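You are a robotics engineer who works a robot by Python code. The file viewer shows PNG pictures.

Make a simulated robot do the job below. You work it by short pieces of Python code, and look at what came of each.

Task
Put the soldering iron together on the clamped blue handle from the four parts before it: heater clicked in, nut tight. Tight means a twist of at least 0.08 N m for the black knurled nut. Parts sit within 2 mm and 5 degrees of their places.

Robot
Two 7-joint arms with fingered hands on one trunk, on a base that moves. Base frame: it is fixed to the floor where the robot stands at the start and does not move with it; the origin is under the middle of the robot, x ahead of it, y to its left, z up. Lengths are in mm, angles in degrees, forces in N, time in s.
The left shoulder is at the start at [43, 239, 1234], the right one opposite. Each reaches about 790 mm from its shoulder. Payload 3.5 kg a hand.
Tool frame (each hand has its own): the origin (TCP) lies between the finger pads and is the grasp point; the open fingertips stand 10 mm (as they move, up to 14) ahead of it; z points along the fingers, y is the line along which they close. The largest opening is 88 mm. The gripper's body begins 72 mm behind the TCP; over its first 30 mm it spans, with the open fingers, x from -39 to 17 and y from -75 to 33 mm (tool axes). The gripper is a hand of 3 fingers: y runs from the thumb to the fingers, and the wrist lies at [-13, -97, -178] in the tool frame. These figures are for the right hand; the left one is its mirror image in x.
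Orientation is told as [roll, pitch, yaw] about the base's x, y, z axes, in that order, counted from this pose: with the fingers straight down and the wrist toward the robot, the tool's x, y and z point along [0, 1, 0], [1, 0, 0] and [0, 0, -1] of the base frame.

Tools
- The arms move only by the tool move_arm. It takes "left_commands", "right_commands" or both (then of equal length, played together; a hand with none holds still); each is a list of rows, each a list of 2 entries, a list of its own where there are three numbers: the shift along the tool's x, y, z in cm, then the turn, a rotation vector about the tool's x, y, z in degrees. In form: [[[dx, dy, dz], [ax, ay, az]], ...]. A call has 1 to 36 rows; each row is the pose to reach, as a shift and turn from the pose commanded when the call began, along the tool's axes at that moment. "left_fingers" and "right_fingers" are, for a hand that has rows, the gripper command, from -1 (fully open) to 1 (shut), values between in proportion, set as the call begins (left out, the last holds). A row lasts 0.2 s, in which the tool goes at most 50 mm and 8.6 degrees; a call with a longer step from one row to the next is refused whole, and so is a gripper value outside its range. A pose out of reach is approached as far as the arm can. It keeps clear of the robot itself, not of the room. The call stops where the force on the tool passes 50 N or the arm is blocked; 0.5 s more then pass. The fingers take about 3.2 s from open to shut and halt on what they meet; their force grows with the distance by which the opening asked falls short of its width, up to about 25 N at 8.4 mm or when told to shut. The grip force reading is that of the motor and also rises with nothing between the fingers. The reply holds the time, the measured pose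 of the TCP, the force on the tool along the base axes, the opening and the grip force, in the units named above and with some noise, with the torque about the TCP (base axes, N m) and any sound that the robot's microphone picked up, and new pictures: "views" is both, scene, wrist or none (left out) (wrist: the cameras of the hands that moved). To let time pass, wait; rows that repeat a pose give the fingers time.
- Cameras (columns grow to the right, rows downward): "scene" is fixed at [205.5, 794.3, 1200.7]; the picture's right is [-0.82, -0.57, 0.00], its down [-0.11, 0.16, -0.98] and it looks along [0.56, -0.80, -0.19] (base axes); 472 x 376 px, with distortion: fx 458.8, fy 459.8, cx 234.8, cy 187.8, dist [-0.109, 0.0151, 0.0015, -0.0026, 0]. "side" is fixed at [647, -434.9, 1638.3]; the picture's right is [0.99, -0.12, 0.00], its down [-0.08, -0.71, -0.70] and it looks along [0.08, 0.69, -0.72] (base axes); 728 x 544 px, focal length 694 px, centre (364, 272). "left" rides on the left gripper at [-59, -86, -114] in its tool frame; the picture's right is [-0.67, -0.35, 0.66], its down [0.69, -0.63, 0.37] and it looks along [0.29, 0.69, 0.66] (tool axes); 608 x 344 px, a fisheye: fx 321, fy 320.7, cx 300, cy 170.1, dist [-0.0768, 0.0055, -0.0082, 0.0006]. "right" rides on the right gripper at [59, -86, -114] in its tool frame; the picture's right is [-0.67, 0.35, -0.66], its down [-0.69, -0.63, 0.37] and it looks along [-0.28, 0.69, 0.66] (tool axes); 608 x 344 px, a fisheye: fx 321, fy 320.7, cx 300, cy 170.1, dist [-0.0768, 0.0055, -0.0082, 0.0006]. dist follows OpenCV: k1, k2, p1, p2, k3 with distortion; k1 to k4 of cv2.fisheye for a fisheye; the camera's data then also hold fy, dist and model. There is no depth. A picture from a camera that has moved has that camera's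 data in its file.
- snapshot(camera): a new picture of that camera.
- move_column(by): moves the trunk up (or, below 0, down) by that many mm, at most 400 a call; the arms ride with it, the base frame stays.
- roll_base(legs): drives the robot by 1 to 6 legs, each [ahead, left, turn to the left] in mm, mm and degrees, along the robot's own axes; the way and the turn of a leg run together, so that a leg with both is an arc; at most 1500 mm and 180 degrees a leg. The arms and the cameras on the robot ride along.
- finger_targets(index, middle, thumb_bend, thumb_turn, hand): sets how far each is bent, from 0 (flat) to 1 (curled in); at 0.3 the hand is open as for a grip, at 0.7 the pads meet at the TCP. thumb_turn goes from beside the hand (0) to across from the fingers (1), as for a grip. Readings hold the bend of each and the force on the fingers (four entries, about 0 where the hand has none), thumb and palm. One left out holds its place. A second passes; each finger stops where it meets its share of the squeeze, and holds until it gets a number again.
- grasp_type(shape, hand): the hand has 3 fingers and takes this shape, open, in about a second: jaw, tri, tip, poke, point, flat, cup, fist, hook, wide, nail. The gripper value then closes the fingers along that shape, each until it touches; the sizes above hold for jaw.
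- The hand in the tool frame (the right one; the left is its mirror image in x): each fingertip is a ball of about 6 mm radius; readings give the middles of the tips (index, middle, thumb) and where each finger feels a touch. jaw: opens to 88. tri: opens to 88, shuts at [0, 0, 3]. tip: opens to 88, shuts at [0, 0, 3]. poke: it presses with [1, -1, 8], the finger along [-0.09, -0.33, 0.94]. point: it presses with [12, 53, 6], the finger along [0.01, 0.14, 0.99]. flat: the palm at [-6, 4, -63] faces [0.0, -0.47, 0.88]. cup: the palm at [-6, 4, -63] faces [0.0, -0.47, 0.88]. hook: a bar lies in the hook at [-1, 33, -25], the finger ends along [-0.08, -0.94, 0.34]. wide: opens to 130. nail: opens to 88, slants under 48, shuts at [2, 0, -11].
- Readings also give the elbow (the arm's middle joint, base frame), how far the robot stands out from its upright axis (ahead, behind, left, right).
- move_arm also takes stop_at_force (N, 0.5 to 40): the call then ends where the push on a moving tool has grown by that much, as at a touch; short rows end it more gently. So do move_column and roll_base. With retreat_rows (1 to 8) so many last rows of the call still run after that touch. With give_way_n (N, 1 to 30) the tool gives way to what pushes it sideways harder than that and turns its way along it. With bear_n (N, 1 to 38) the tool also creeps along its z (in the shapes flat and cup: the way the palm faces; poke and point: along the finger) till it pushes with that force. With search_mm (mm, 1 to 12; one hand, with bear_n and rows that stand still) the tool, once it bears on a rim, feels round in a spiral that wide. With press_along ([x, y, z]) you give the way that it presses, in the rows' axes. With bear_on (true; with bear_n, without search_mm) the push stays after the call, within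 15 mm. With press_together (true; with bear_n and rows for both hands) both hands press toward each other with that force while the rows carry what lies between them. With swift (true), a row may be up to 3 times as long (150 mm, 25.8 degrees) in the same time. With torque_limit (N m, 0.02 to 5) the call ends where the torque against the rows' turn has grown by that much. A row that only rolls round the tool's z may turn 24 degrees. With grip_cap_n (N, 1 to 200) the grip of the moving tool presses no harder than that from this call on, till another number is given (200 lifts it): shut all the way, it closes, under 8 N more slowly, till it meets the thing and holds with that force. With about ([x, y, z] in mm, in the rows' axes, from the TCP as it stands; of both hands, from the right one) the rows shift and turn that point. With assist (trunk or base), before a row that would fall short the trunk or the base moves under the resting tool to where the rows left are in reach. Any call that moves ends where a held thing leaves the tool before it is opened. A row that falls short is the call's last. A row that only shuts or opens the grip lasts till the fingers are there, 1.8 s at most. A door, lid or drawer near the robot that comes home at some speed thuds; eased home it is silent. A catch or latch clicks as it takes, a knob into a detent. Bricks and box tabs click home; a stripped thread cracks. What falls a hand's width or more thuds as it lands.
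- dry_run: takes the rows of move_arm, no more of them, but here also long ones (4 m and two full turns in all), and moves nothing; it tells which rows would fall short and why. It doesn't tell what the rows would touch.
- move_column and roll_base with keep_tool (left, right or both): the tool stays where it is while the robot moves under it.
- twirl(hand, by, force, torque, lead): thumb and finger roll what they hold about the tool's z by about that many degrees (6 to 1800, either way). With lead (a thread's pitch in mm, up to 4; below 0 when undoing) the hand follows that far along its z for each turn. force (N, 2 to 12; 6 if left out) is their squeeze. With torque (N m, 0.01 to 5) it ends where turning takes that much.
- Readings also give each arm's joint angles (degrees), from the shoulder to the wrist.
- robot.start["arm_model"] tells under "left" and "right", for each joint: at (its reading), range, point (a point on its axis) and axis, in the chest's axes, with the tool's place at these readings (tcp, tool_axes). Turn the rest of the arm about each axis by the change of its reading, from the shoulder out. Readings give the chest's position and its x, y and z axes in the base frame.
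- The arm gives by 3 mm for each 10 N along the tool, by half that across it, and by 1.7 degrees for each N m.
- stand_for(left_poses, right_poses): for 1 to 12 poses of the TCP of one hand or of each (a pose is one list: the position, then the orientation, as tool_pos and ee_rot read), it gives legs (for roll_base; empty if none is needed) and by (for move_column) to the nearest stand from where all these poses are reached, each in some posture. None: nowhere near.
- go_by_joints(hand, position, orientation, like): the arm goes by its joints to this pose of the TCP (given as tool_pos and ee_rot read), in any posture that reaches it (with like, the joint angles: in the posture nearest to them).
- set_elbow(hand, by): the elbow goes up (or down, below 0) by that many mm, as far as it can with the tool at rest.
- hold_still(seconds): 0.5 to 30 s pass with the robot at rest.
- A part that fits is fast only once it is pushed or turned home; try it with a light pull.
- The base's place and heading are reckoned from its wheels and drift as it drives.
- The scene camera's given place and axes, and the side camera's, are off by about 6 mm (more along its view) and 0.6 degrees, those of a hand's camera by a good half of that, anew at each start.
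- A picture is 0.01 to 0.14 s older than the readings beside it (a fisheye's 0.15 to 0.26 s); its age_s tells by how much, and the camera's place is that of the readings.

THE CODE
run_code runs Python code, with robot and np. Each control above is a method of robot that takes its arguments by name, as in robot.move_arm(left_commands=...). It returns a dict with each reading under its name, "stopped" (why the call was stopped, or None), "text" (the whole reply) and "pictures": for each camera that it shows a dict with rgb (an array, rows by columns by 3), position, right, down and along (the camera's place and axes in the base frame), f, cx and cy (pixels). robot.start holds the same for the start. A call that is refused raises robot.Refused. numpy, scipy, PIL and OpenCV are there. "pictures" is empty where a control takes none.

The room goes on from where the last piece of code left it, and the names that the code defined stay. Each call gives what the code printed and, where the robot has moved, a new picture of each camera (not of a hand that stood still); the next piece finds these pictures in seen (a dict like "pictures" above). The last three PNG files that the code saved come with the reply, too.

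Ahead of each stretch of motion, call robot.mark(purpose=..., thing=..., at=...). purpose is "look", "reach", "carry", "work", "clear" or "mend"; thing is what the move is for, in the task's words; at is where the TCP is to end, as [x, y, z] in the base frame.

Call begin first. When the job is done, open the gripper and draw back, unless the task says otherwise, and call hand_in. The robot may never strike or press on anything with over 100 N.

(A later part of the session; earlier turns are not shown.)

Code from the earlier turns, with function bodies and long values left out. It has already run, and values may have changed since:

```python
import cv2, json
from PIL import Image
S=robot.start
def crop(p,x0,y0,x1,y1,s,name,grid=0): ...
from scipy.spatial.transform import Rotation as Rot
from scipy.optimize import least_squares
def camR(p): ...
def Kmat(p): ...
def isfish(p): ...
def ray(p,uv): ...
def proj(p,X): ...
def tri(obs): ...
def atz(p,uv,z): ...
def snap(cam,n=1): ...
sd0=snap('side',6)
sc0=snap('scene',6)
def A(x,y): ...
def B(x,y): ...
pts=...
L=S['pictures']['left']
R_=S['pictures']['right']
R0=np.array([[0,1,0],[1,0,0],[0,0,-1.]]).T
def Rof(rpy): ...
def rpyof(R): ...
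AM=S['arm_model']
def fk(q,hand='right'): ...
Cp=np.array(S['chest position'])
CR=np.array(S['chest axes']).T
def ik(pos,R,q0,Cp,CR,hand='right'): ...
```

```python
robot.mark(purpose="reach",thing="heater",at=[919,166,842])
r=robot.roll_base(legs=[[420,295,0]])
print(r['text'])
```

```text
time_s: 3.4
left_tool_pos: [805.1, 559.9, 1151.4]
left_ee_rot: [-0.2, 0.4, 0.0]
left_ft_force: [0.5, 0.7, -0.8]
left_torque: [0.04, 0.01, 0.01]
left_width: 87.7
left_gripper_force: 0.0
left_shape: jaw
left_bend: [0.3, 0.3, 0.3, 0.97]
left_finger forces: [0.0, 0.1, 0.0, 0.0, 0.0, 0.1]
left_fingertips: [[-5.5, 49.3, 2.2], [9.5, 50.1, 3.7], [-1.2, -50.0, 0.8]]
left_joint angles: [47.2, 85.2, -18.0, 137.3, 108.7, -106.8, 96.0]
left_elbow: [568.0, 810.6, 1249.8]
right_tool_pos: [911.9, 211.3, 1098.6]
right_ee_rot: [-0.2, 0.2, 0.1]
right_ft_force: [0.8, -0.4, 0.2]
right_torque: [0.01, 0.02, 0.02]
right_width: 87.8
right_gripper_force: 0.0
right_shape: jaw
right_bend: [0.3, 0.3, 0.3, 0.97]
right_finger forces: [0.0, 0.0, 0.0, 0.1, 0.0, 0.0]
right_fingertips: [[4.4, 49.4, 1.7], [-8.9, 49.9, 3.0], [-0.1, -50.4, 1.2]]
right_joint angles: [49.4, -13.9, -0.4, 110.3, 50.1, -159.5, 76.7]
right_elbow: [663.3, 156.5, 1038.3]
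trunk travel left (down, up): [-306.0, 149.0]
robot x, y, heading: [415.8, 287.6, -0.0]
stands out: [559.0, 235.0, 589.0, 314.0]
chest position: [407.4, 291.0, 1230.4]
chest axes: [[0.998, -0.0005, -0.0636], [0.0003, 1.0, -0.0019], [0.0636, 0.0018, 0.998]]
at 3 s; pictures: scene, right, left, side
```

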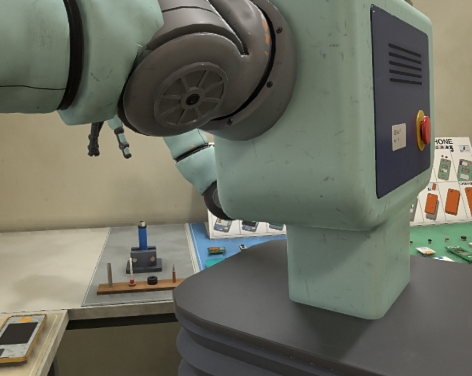

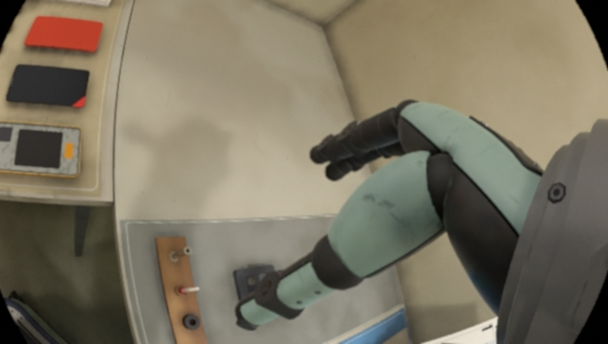

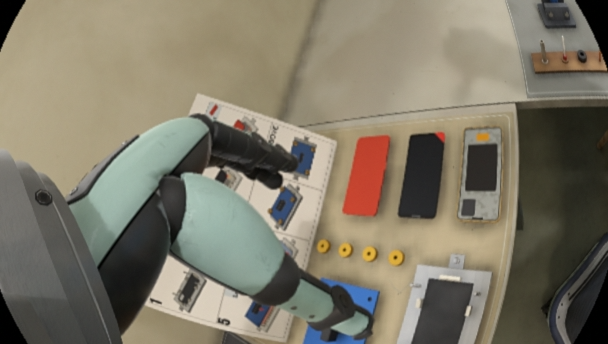

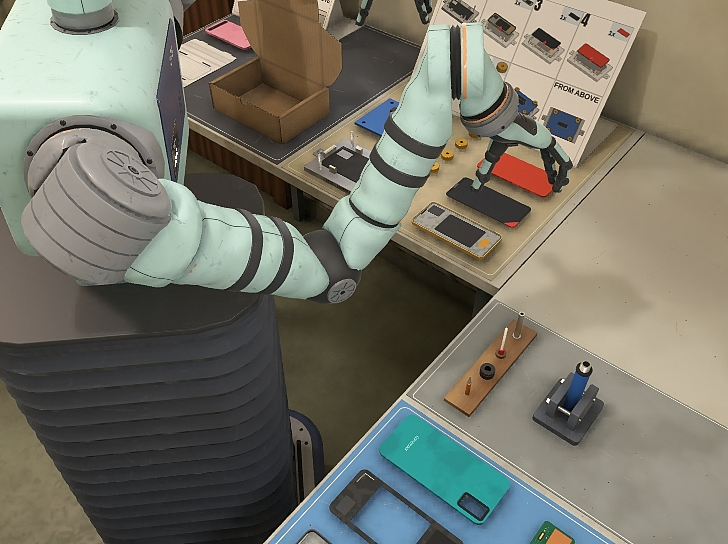

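```python
H={}  # hand pictures
H['start']=R_
H['stand']=snap('right',4); sd1=snap('side',3); sc1=snap('scene',3); L1=snap('left',4); r_stand=r
def show(r,keys=('stopped','time_s','right_tool_pos','right_ee_rot','right_ft_force','right_torque','right_width','right_gripper_force','right_bend','right_finger forces','right_fingertips','right_joint angles')):
    print('\n'.join(l for l in r['text'].split('\n') if not l.startswith(('left_','trunk','robot x','stands','chest'))))
r=robot.grasp_type(shape='tip',hand='right');show(r)
p=snap('right',3)
print([np.round(robot.snapshot(camera='right')['pictures']['right']['position'],2) for i in range(4)])
crop(p,0,0,608,344,2,'a.png',50)
crop(snap('side',2),450,80,600,210,7,'b.png',10)
```

```text
time_s: 4.3
right_tool_pos: [909.0, 210.9, 1099.9]
right_ee_rot: [-0.1, 0.1, 0.1]
right_ft_force: [0.2, -0.6, -0.2]
right_torque: [-0.02, -0.05, 0.0]
right_width: 86.2
right_gripper_force: 0.1
right_shape: tip
right_bend: [0.31, 0.92, 0.33, 0.97]
right_finger forces: [0.0, 0.1, 0.1, 0.0, 0.1, 0.0]
right_fingertips: [[-0.4, 47.9, 2.1], [-6.5, -2.2, -38.1], [-0.1, -50.4, 1.2]]
right_joint angles: [49.4, -14.0, -0.4, 110.5, 50.1, -159.6, 76.7]
right_elbow: [662.5, 155.9, 1035.5]
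[array([ 823.5,  269.3, 1215.1]), array([ 823.5,  269.3, 1215.1]), array([ 823.5,  269.3, 1215.1]), array([ 823.5,  269.3, 1215.1])]
at 4 s; pictures: scene, side, a.png, b.png
```

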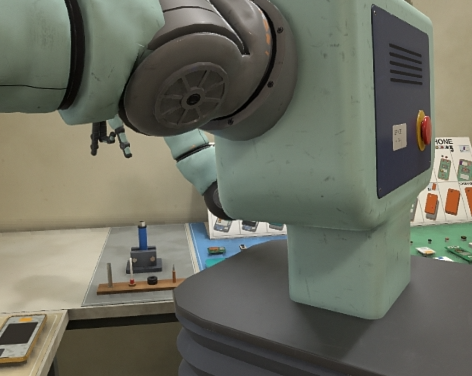

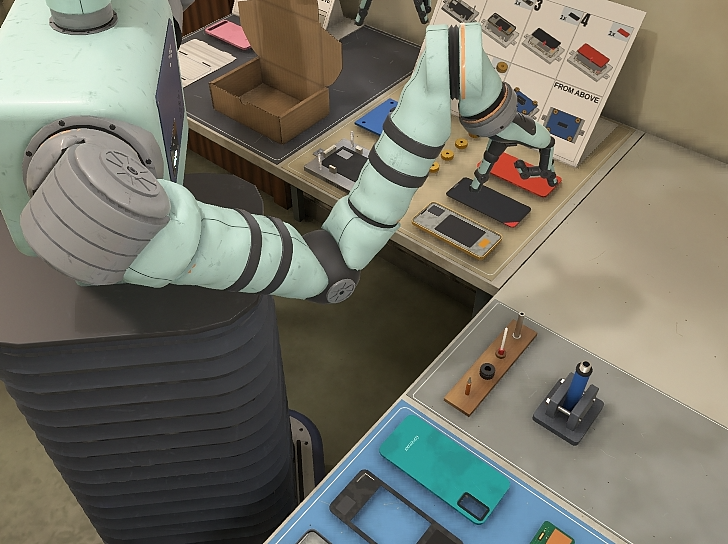

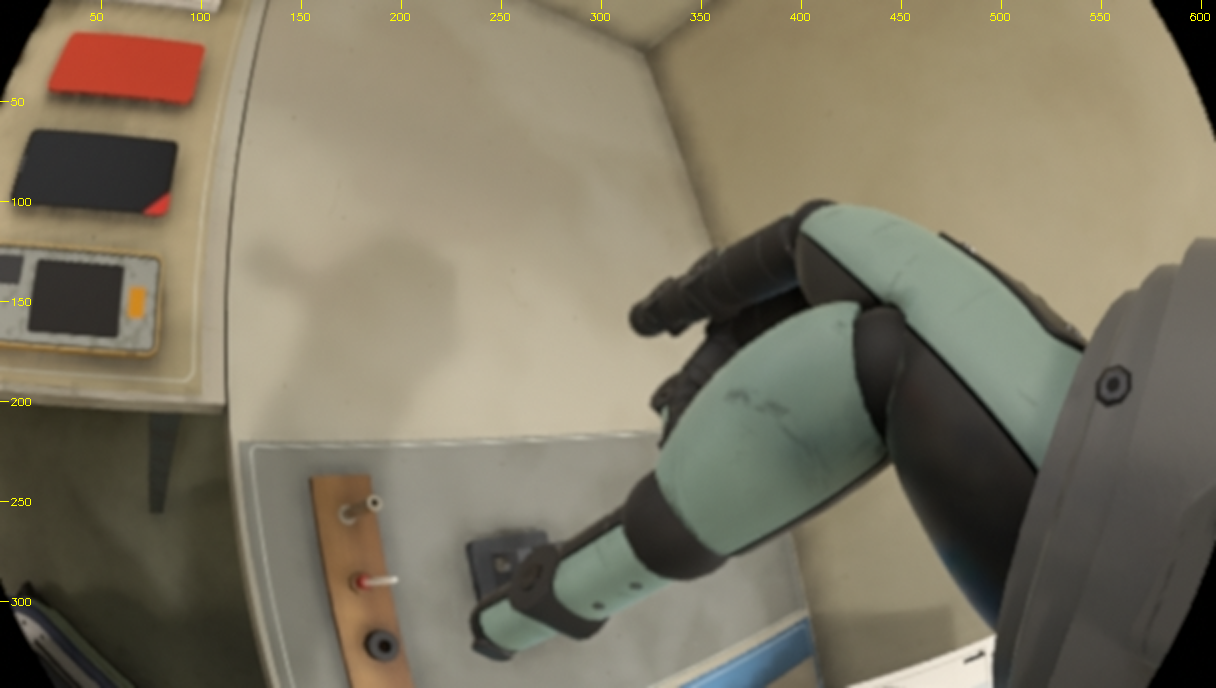

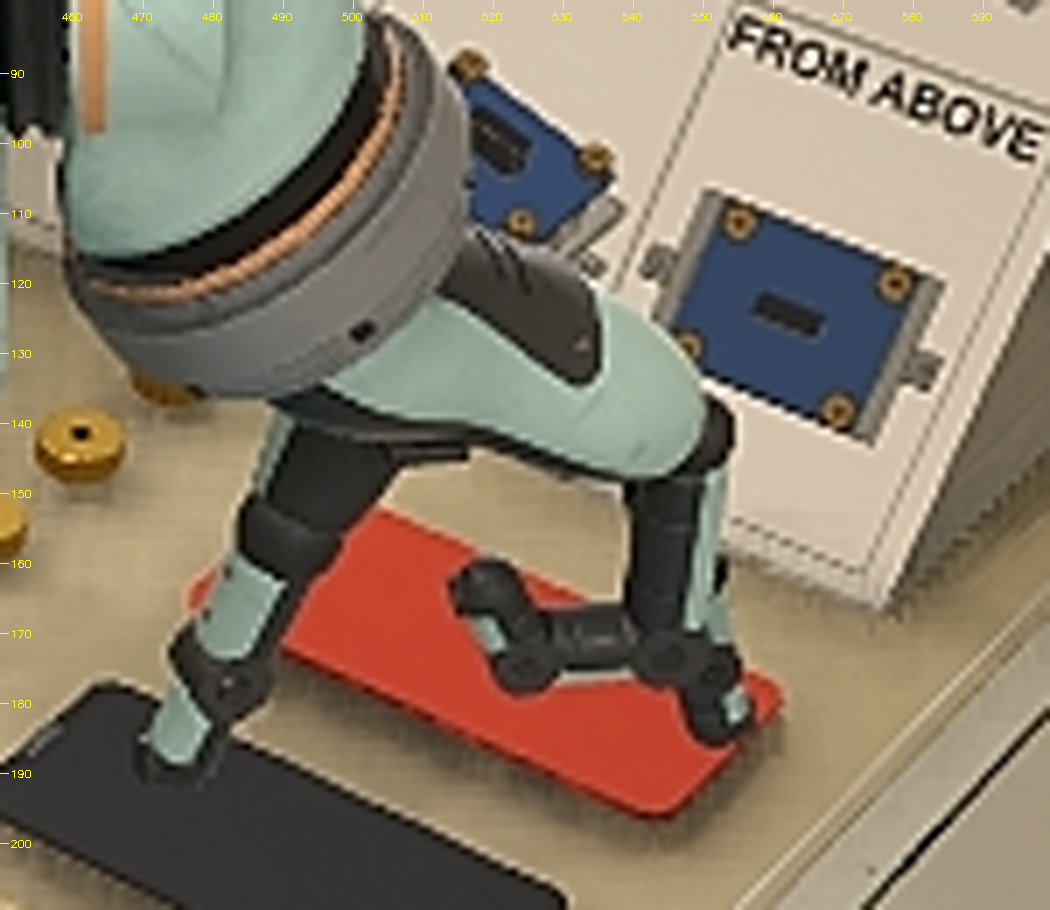

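```python
H['stand']=p; RD={'stand':r}; SD={'stand':snap('side',2)}; SC={'stand':snap('scene',2)}; LF={'stand':snap('left',3)}
cmdP=np.array(r['right_tool_pos'],float); cmdR=Rof(r['right_ee_rot'])
def rows_for(poses):
    return [[(cmdR.T@(np.array(P)-cmdP)/10).tolist(),Rot.from_matrix(cmdR.T@R).as_rotvec(degrees=True).tolist()] for P,R in poses]
def play(poses,**k):
    global cmdP,cmdR,r
    r=robot.move_arm(right_commands=rows_for(poses),**k)
    if r['stopped'] or 'bear_n' in k or 'give_way_n' in k:
        cmdP=np.array(r['right_tool_pos'],float);cmdR=Rof(r['right_ee_rot'])
    else: cmdP=np.array(poses[-1][0],float);cmdR=poses[-1][1]
    show(r);return r
def line(P,R=None,n=None,step=30,ease=True,P0=None,Ra=None):
    P=np.array(P,float);P0=cmdP if P0 is None else np.array(P0,float);Ra=cmdR if Ra is None else Ra;R=Ra if R is None else R
    rv=Rot.from_matrix(Ra.T@R).as_rotvec()
    if n is None: n=max(1,int(np.ceil(np.linalg.norm(P-P0)/step)),int(np.ceil(np.degrees(np.linalg.norm(rv))/5.4)))
    out=[]
    for i in range(1,n+1):
        s=i/n
        if ease: s=s*s*(3-2*s)
        out.append((P0+(P-P0)*s,Ra@Rot.from_rotvec(rv*s).as_matrix()))
    return out
def gv(w): return 1-w/44
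def grab(name,n=4):
    H[name]=snap('right',n);SD[name]=snap('side',n);SC[name]=snap('scene',n);LF[name]=snap('left',n);RD[name]=r
robot.mark(purpose="reach",thing="heater",at=[919,166,862])
play(line([919,166,900],Rof([0,0,0]),n=9),right_fingers=gv(24))
grab('h0')
crop(H['h0'],150,130,400,344,4.5,'a.png',10)
crop(SD['h0'],440,270,620,430,6,'b.png',10)
crop(SC['h0'],85,190,205,305,9,'c.png',10)
```

```text
time_s: 7.0
right_tool_pos: [919.6, 165.8, 901.3]
right_ee_rot: [-0.1, 0.1, 0.1]
right_ft_force: [-0.5, -0.3, 0.0]
right_torque: [0.0, -0.01, 0.0]
right_width: 23.2
right_gripper_force: 0.1
right_shape: tip
right_bend: [0.59, 0.93, 0.59, 1.0]
right_finger forces: [0.0, 0.1, 0.0, 0.1, 0.1, 0.0]
right_fingertips: [[0.1, 16.7, 4.3], [-8.0, -3.2, -38.9], [0.0, -18.0, 2.6]]
right_joint angles: [31.4, 21.5, -29.9, 103.5, 42.2, -103.8, 73.7]
right_elbow: [616.7, -32.4, 991.4]
right joints allow a turn about the tool's z of: [60.0, -290.0]
at 7 s; pictures: scene, right, side, a.png, b.png, c.png
```

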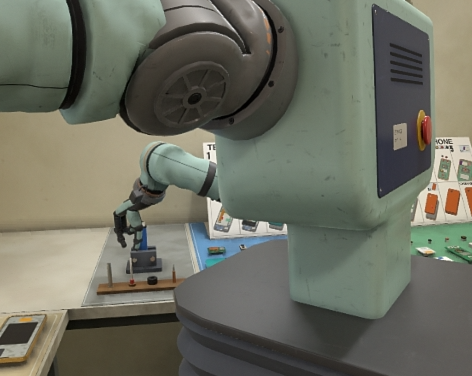

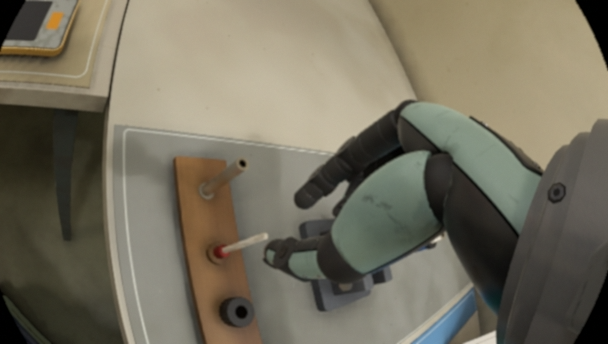

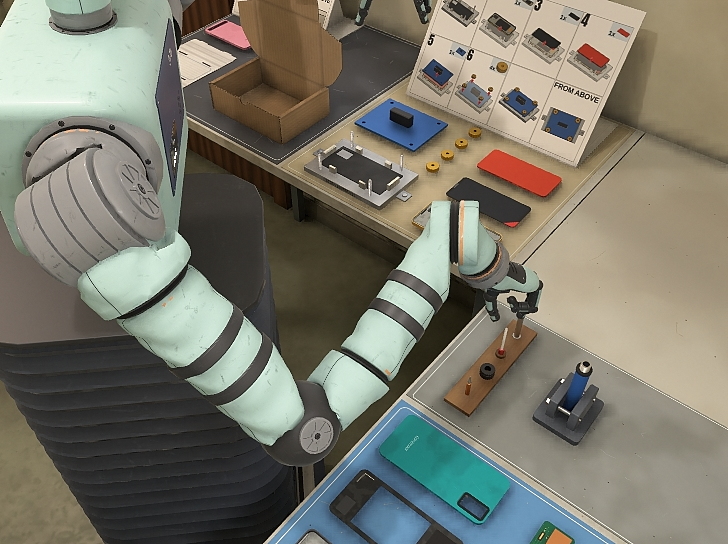

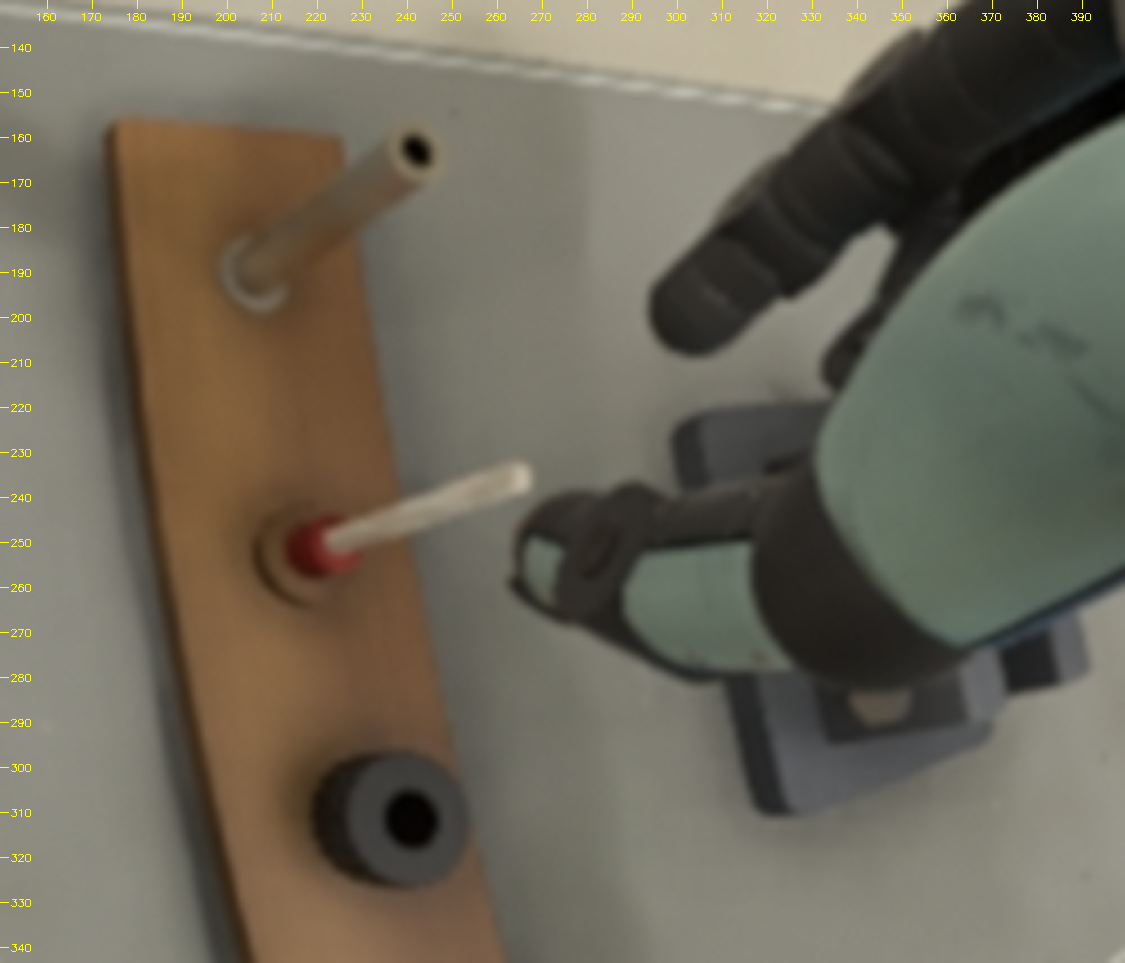

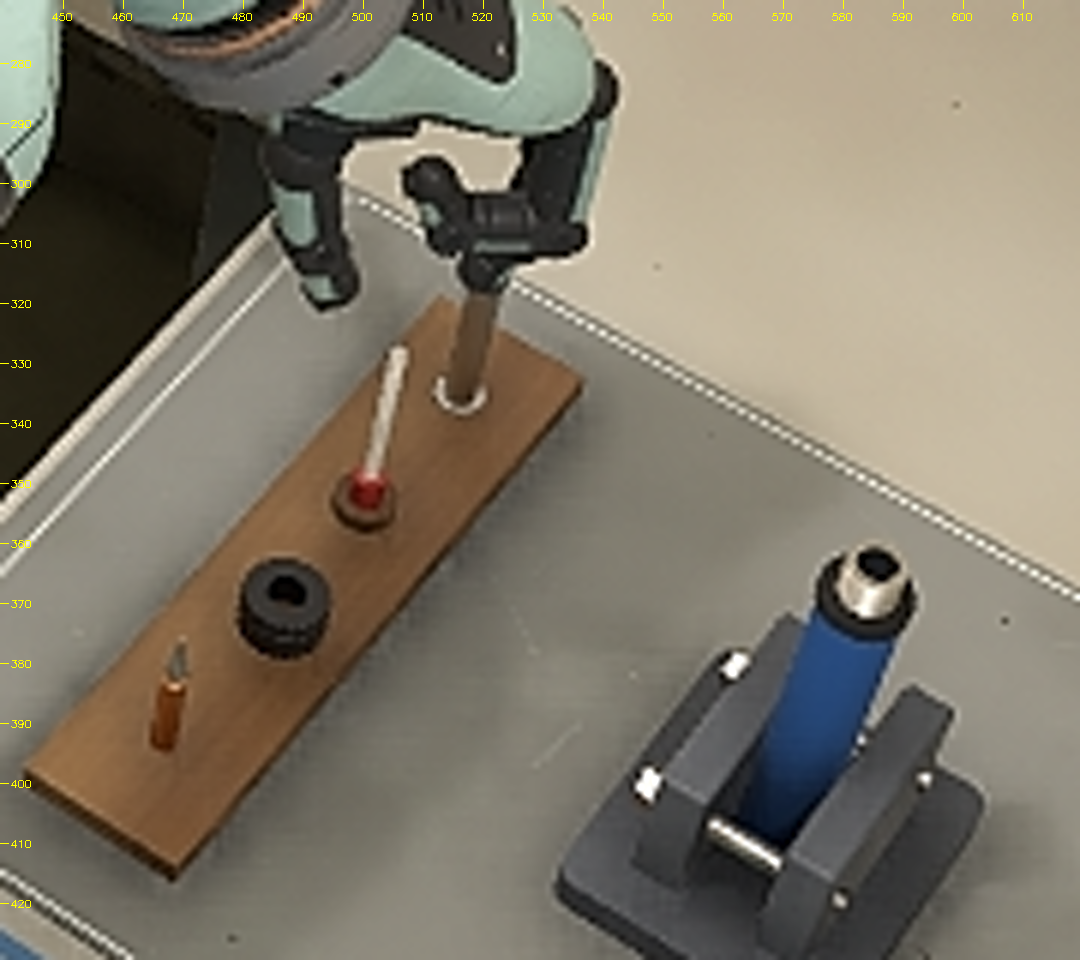

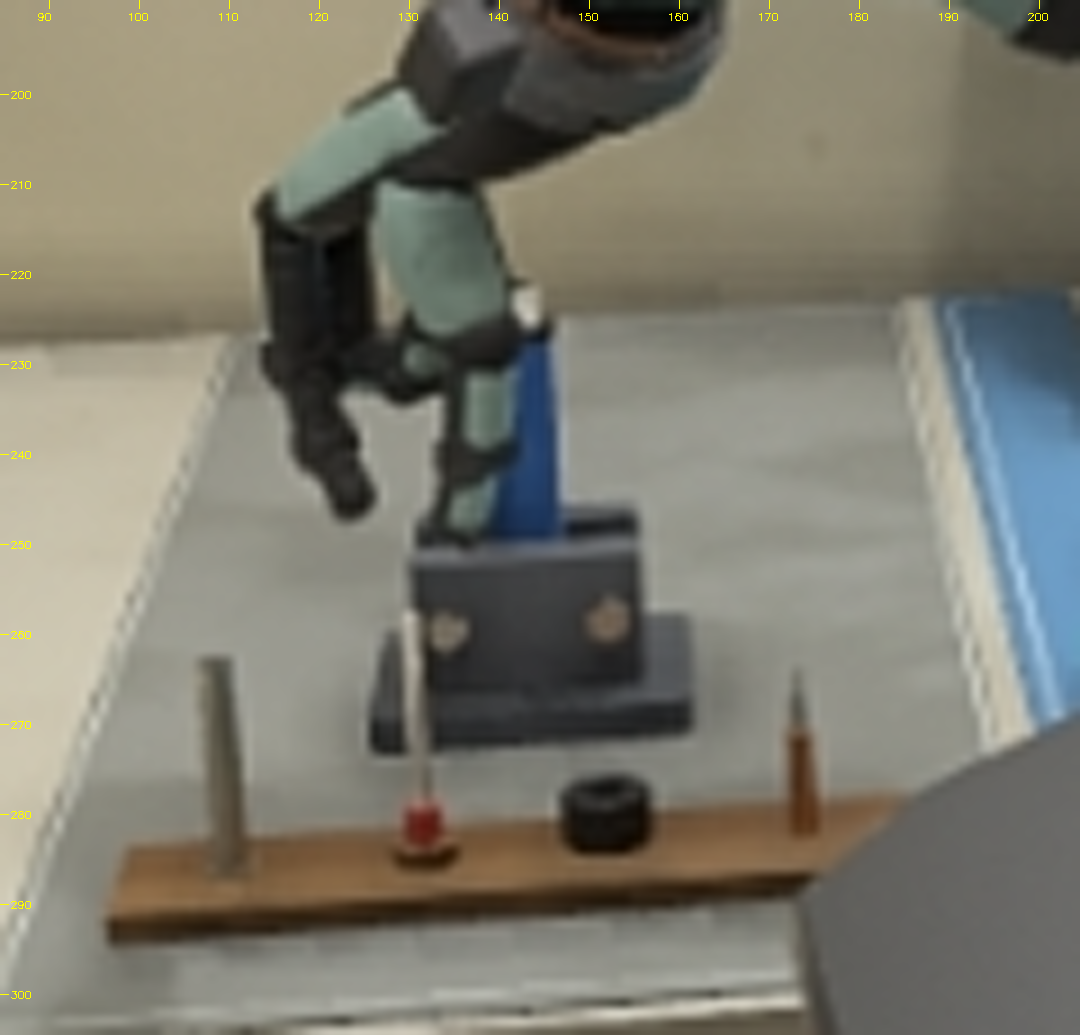

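```python
def montage(items,name,half=16,size=320,cols=4):
    # items: (pic,center,label,[polylines or points], optional half)
    T=[]
    for it in items:
        p,c,lab,ov=it[:4];h=it[4] if len(it)>4 else half
        s=size/(2*h);M=np.array([[s,0,size/2-s*c[0]],[0,s,size/2-s*c[1]]])
        t=cv2.warpAffine(p['rgb'],M,(size,size),flags=cv2.INTER_CUBIC)
        t=(255*(t/255.)**0.75).astype(np.uint8)
        for o in ov:
            o=np.atleast_2d(o)@M[:,:2].T+M[:,2]
            if len(o)==1: cv2.drawMarker(t,tuple(np.round(o[0]).astype(int).tolist()),(0,255,0),cv2.MARKER_CROSS,9,1)
            else: cv2.polylines(t,[np.round(o*16).astype(np.int32)],False,(0,255,0),1,cv2.LINE_AA,4)
        cv2.putText(t,f"{lab} x{s:.0f}",(3,12),0,.42,(255,255,0),1);t[-1]=255;t[:,-1]=255;T.append(t)
    while len(T)%cols: T.append(np.zeros_like(T[0]))
    Image.fromarray(np.vstack([np.hstack(T[i:i+cols]) for i in range(0,len(T),cols)])).save(name)
def ring(C,rad,ax=(0,0,1),n=40):
    ax=np.array(ax,float);ax/=np.linalg.norm(ax);a=np.cross(ax,[0.3,1,0.1]);a/=np.linalg.norm(a);b=np.cross(ax,a);t=np.linspace(0,2*np.pi,n+1)
    return np.array(C)+rad*(np.outer(np.cos(t),a)+np.outer(np.sin(t),b))
def ball(p,C,rad): return proj(p,ring(C,rad,np.array(C)-p['position']))
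def tips(rd,h='right'): return np.array(rd[h+'_tool_pos'])+np.array(rd[h+'_fingertips'])@Rof(rd[h+'_ee_rot']).T
RD['start']=S;SD['start']=sd0;SC['start']=sc0
it=[]
for D,n,hf in((H,'H',22),(SD,'SD',10),(SC,'SC',8)):
    for k in('stand','h0'):
        for i in(0,2):
            C=tips(RD[k])[i];c=proj(D[k],C);print(n,k,i,c);it.append((D[k],c,f'{n} {k} {i}',[c,ball(D[k],C,6)],hf))
montage(it,'a.png')
crop(H['stand'],145,230,225,344,9,'b.png',10)
```

```text
H stand 0 [315.18 168.12]
H stand 2 [239.56 317.01]
H h0 0 [294.53 203.59]
H h0 2 [269.74 255.24]
SD stand 0 [551.58 182.57]
SD stand 2 [473.9 187.7]
SD h0 0 [519.1  316.55]
SD h0 2 [495.07 318.03]
SC stand 0 [ 94.67 151.34]
SC stand 2 [127.89 154.  ]
SC h0 0 [123.18 243.69]
SC h0 2 [134.4  245.88]
at 7 s; pictures: a.png, b.png
```

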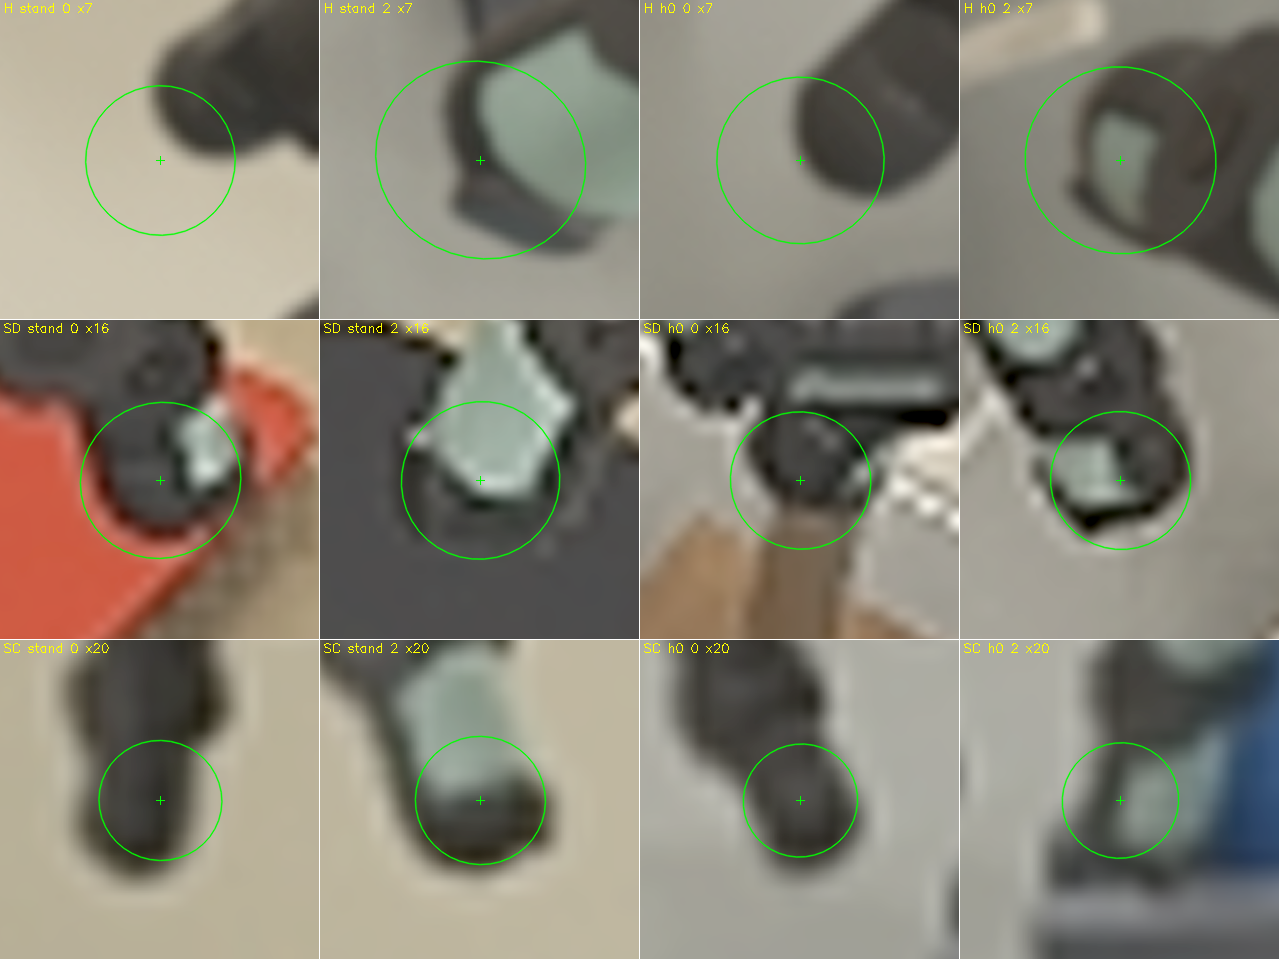

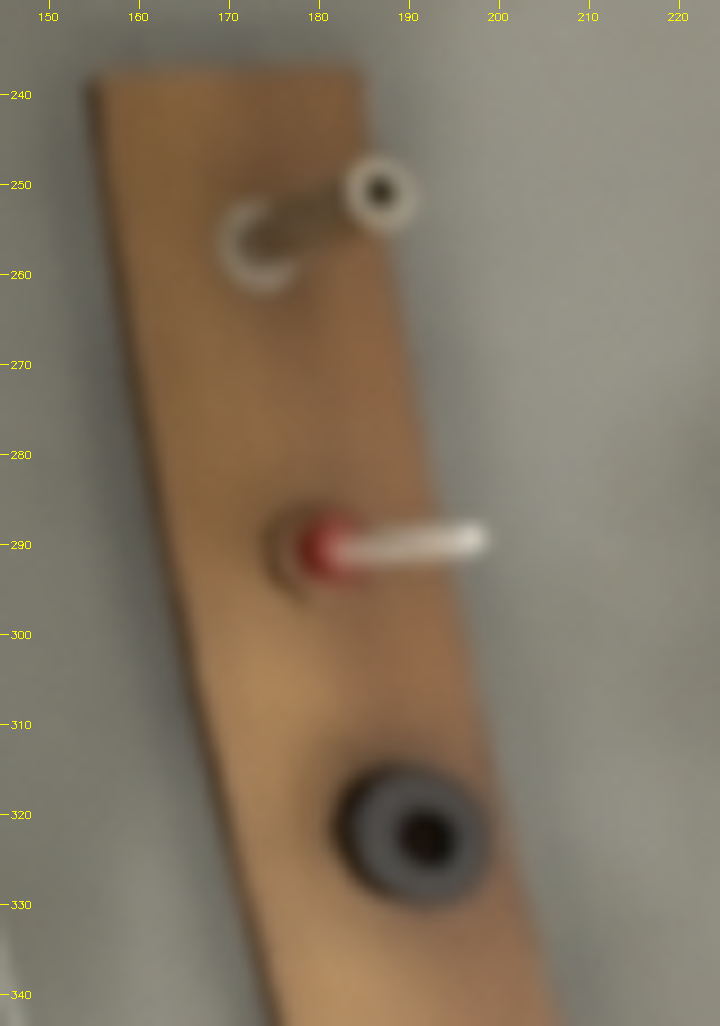

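```python
def cp_(x0,y0,s): return lambda x,y:(x0+x/s-.5,y0+y/s-.5)
h0=cp_(150,130,4.5);hs=cp_(145,230,9)
OBS=[] # (cam,frame,point,uv,sigma)
for k,(a,b) in pts.items():
    sg=.3 if k in('handle_top','sleeve_top','heater_top','nut_top','sleeve_bot') else .6
    OBS+=[('SD','h0',k,a,sg),('SC','h0',k,b,sg)]
for k,uv in dict(sleeve_top=(416,151),sleeve_bot=(256,272),heater_top=(517,477),red_top=(334,543),nut_top=(411,820),b3=(342,138),b4=(116,120)).items(): OBS.append(('H','h0',k,h0(*uv),1. if k[0] in'br' else .4))
for k,uv in dict(sleeve_top=(380,192),sleeve_bot=(263,246),heater_top=(472,538),red_top=(340,550),nut_top=(426,837),b3=(361,64),b4=(98,74)).items(): OBS.append(('H','stand',k,hs(*uv),.8 if k[0] in'br' else .3))
OBS+=[('H','stand','idx',(323.2,158.9),.7),('H','h0','idx',(304.4,198.4),.5),('H','stand','thb',(247.8,312.6),2),('H','h0','thb',(276.6,251.8),1),
('SD','stand','idx',(552.0,181.8),.4),('SD','h0','idx',(519.6,315.2),.4),('SD','h0','thb',(495.4,316.8),.4),
('SC','stand','idx',(93.4,152.6),.3),('SC','stand','thb',(127.4,154.4),.5),('SC','h0','idx',(123.6,244.7),.3),('SC','h0','thb',(134.2,247.4),.8)]
PT={k:tri([(sd0,a),(sc0,b)])[0] for k,(a,b) in pts.items()}
VERT=[('sleeve_top','sleeve_bot',.4),('tip_top','tip_bot',.5),('heater_top','red_top',1.0)]
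# nominal hand camera in the tool frame
Ts=[(Rof(RD[k]['right_ee_rot']).T@(np.array(H[k]['position'])-RD[k]['right_tool_pos']),camR(H[k])@Rof(RD[k]['right_ee_rot'])) for k in('start','stand','h0')]
print([t[0] for t in Ts])
hp0=Ts[0][0];hR0=Rot.from_matrix(np.mean([t[1] for t in Ts],0)).as_matrix()
def rv(v): return Rot.from_rotvec(np.radians(v)).as_matrix()
def toolpose0(k):
    R=Rot.from_matrix(camR(H[k]).T@hR0).as_matrix();P=np.array(H[k]['position'])-R@hp0
    return P,R
CAL={'H':np.zeros(6),'SD':np.zeros(6),'SC':np.zeros(6),'LF':np.zeros(6),'tip':np.zeros(2)};FR={}
def toolpose(k,FR_=None):
    P,R=toolpose0(k);d=(FR if FR_ is None else FR_).get(k,np.zeros(6));return P+d[:3],rv(d[3:])@R
def cam(c,k,CAL_=None,FR_=None):
    C=CAL if CAL_ is None else CAL_;p=dict({'H':H,'SD':SD,'SC':SC,'LF':LF}[c][k]);d=C[c]
    if c=='H':
        P,R=toolpose(k,FR_);p['position']=P+R@(hp0+d[:3]);M=rv(d[3:])@hR0@R.T
    else: p['position']=np.array(p['position'])+d[:3];M=rv(d[3:])@camR(p)
    p['right'],p['down'],p['along']=M;return p
def BA(verbose=True):
    global CAL,FR,PT
    fr=sorted({o[1] for o in OBS if o[0]=='H' or o[2] in('idx','thb') or o[2][0]=='@'});pn=sorted({o[2] for o in OBS}-{'idx','thb'});cn=list(CAL)
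    def un(x):
        i=0;C={};F={};P={}
        for c in cn: n=len(CAL[c]);C[c]=x[i:i+n];i+=n
        for f in fr: F[f]=x[i:i+6];i+=6
        for q in pn: P[q]=x[i:i+3];i+=3
        return C,F,P
    def f(x):
        C,F,P=un(x);res=[];cc={};tp={k:toolpose(k,F) for k in fr}
        for c,k,q,uv,sg in OBS:
            if (c,k) not in cc: cc[c,k]=cam(c,k,C,F)
            if q in('idx','thb'):
                j=0 if q=='idx' else 2;X=tp[k][0]+tp[k][1]@(np.array(RD[k]['right_fingertips'][j])+[0,0,C['tip'][j//2]])
            elif q[0]=='@': X=tp[k][0]+tp[k][1]@P[q]
            else: X=P[q]
            res.append((proj(cc[c,k],X)-uv)/sg)
        res+=[C['H']/[3.5,3.5,3.5,.4,.4,.4],C['LF']/[4,4,4,.4,.4,.4],C['SD']/[7,7,7,.6,.6,.6],C['SC']/[7,7,7,.6,.6,.6],C['tip']/1.5]
        res+=[F[k]/[.3,.3,.3,.06,.06,.06] for k in fr]+[(P[a]-P[b])[:2]/s for a,b,s in VERT]
        return np.concatenate(res)
    x0=np.concatenate([CAL[c] for c in cn]+[FR.get(k,np.zeros(6)) for k in fr]+[PT[q] for q in pn])
    s=least_squares(f,x0,loss='soft_l1',f_scale=2,max_nfev=15);CAL,FR,P=un(s.x);PT.update(P)
    sg=un(np.sqrt(np.diag(np.linalg.inv(s.jac.T@s.jac))))
    if verbose:
        print('cost',s.cost,CAL);print(FR)
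        for q in pn: print(q,P[q],sg[2][q])
        for o,e in zip(OBS,s.fun[:2*len(OBS)].reshape(-1,2)):
            if np.abs(e).max()>2: print('  out',o[:3],e*o[4])
BA();print(toolpose('h0')[0],rpyof(toolpose('h0')[1]))
```

```text
[array([  59.65,  -86.2 , -114.25]), array([  58.35,  -85.6 , -115.15]), array([  57.65,  -86.7 , -114.15])]
cost 35.48827275481724 {'H': array([-2.56, -1.59,  4.78,  0.08,  0.64, -0.39]), 'SD': array([-0.51, -1.16,  4.39,  0.18,  0.06, -0.48]), 'SC': array([ 1.68, -1.31, -1.02,  0.04, -0.12, -0.91]), 'LF': array([ 0., -0.,  0., -0., -0., -0.]), 'tip': array([0.19, 1.1 ])}
{'h0': array([ 0.11,  1.2 ,  0.21,  0.03, -0.01,  0.  ]), 'stand': array([-0.28, -0.2 , -0.15, -0.01, -0.24,  0.  ])}
b1 [820.09  99.53 808.57] [1.08 1.59 1.81]
b2 [849.46  69.64 809.58] [1.09 1.55 1.83]
b3 [987.18 198.39 808.35] [1.04 1.14 1.72]
b4 [957.53 229.74 807.98] [1.   1.13 1.72]
handle_top [989.17  58.57 917.95] [0.82 1.06 1.49]
heater_top [918.87 163.87 872.01] [0.53 0.85 1.27]
nut_top [889.74 132.3  824.4 ] [0.62 1.04 1.36]
red_top [919.09 164.12 823.22] [0.74 1.04 1.57]
sleeve_bot [953.02 195.7  810.41] [0.67 0.98 1.47]
sleeve_top [952.73 195.69 862.39] [0.62 0.88 1.31]
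tip_bot [854.24 102.5  809.92] [0.89 1.34 1.76]
tip_top [854.24 102.4  851.71] [0.88 1.33 1.69]
  out ('SC', 'h0', 'sleeve_bot') [ 0.2  -0.66]
  out ('H', 'stand', 'idx') [2.03 1.26]
[919.13 165.11 901.3 ] [-0.07  0.17  0.17]
at 7 s; pictures: none, as the robot has not moved
```

```python
print(seen['right']['position'],H['h0']['position'])
for i in range(2):
    q=robot.hold_still(seconds=0.5);p=snap('right',1)
    print(q['right_tool_pos'],q['right_ee_rot'],q['right_ft_force'],q['right_fingertips'],p['position'],Rof(q['right_ee_rot']).T@(p['position']-q['right_tool_pos']),rpyof(camR(p).T@hR0), q['robot x, y, heading'])
```

```text
[ 833.   223.5 1015.5] [ 833.   223.5 1015.5]
[919.6, 165.6, 901.1] [-0.1, 0.1, 0.1] [-0.4, -0.3, 0.1] [[0.1, 16.7, 4.3], [-8.0, -3.2, -38.9], [0.0, -18.0, 2.6]] [ 833.1  223.5 1015.3] [  57.85  -86.6  -114.15] [-0.13  0.2   0.15] [415.7, 287.5, -0.0]
[919.6, 165.7, 901.1] [-0.1, 0.1, 0.1] [-0.1, 0.3, 1.0] [[0.1, 16.7, 4.3], [-8.0, -3.2, -38.9], [0.0, -18.0, 2.6]] [ 833.1  223.5 1015.3] [  57.75  -86.6  -114.15] [-0.13  0.2   0.15] [415.7, 287.5, -0.0]
at 8 s; pictures: scene, side
```

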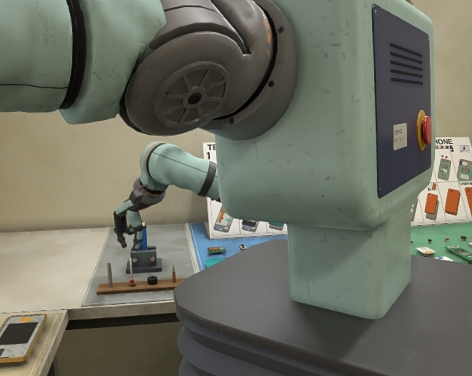

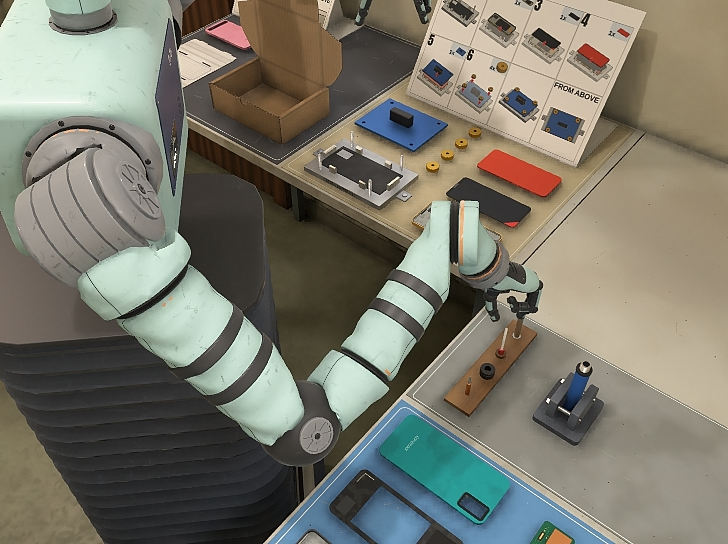

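```python
play(line(cmdP+[-0.2,-1.2,-39],n=4))
grab('h1')
def cyl(p,Pa,Pb,rad):
    Pa=np.array(Pa,float);Pb=np.array(Pb,float);ax=Pb-Pa;s=np.cross(ax,Pa-p['position']);s*=rad/np.linalg.norm(s);t=np.linspace(0,1,8)[:,None]
    return [proj(p,ring(Pa,rad,ax)),proj(p,ring(Pb,rad,ax)),proj(p,Pa+s+t*ax),proj(p,Pa-s+t*ax)]
def tipsw(k): P,R=toolpose(k);return P+np.array(RD[k]['right_fingertips'])@R.T
k='h1';P,R=toolpose(k);print(P,R.T@(PT['heater_top']-P))
it=[]
for c,hf in(('H',60),('SD',25),('SC',18)):
    p=cam(c,k);it.append((p,proj(p,P+[0,0,-15]),c,cyl(p,PT['heater_top'],PT['red_top'],2)+[ball(p,tipsw(k)[0],5.4),ball(p,tipsw(k)[2],6)],hf))
it+=[(a,b,c,[],e) for a,b,c,d,e in it]
montage(it,'a.png',size=440,cols=3)
crop(H[k],170,110,400,344,4.5,'b.png',10)
```

```text
time_s: 9.3
right_tool_pos: [916.9, 164.3, 862.5]
right_ee_rot: [-0.1, 0.1, 0.1]
right_ft_force: [-0.5, 0.4, -0.1]
right_torque: [-0.01, 0.02, 0.01]
right_width: 23.2
right_gripper_force: 0.0
right_shape: tip
right_bend: [0.59, 0.93, 0.59, 1.0]
right_finger forces: [0.1, 0.0, 0.0, 0.0, 0.0, 0.1]
right_fingertips: [[-0.2, 17.8, 4.1], [-8.0, -3.2, -38.9], [0.0, -18.0, 2.6]]
right_joint angles: [29.8, 22.8, -33.7, 99.5, 37.4, -94.9, 72.7]
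right_elbow: [609.8, -34.0, 985.9]
right joints allow a turn about the tool's z of: [70.0, -160.0]
[919.11 163.96 861.41] [ -0.13  -0.25 -10.6 ]
at 9 s; pictures: scene, right, side, a.png, b.png
```

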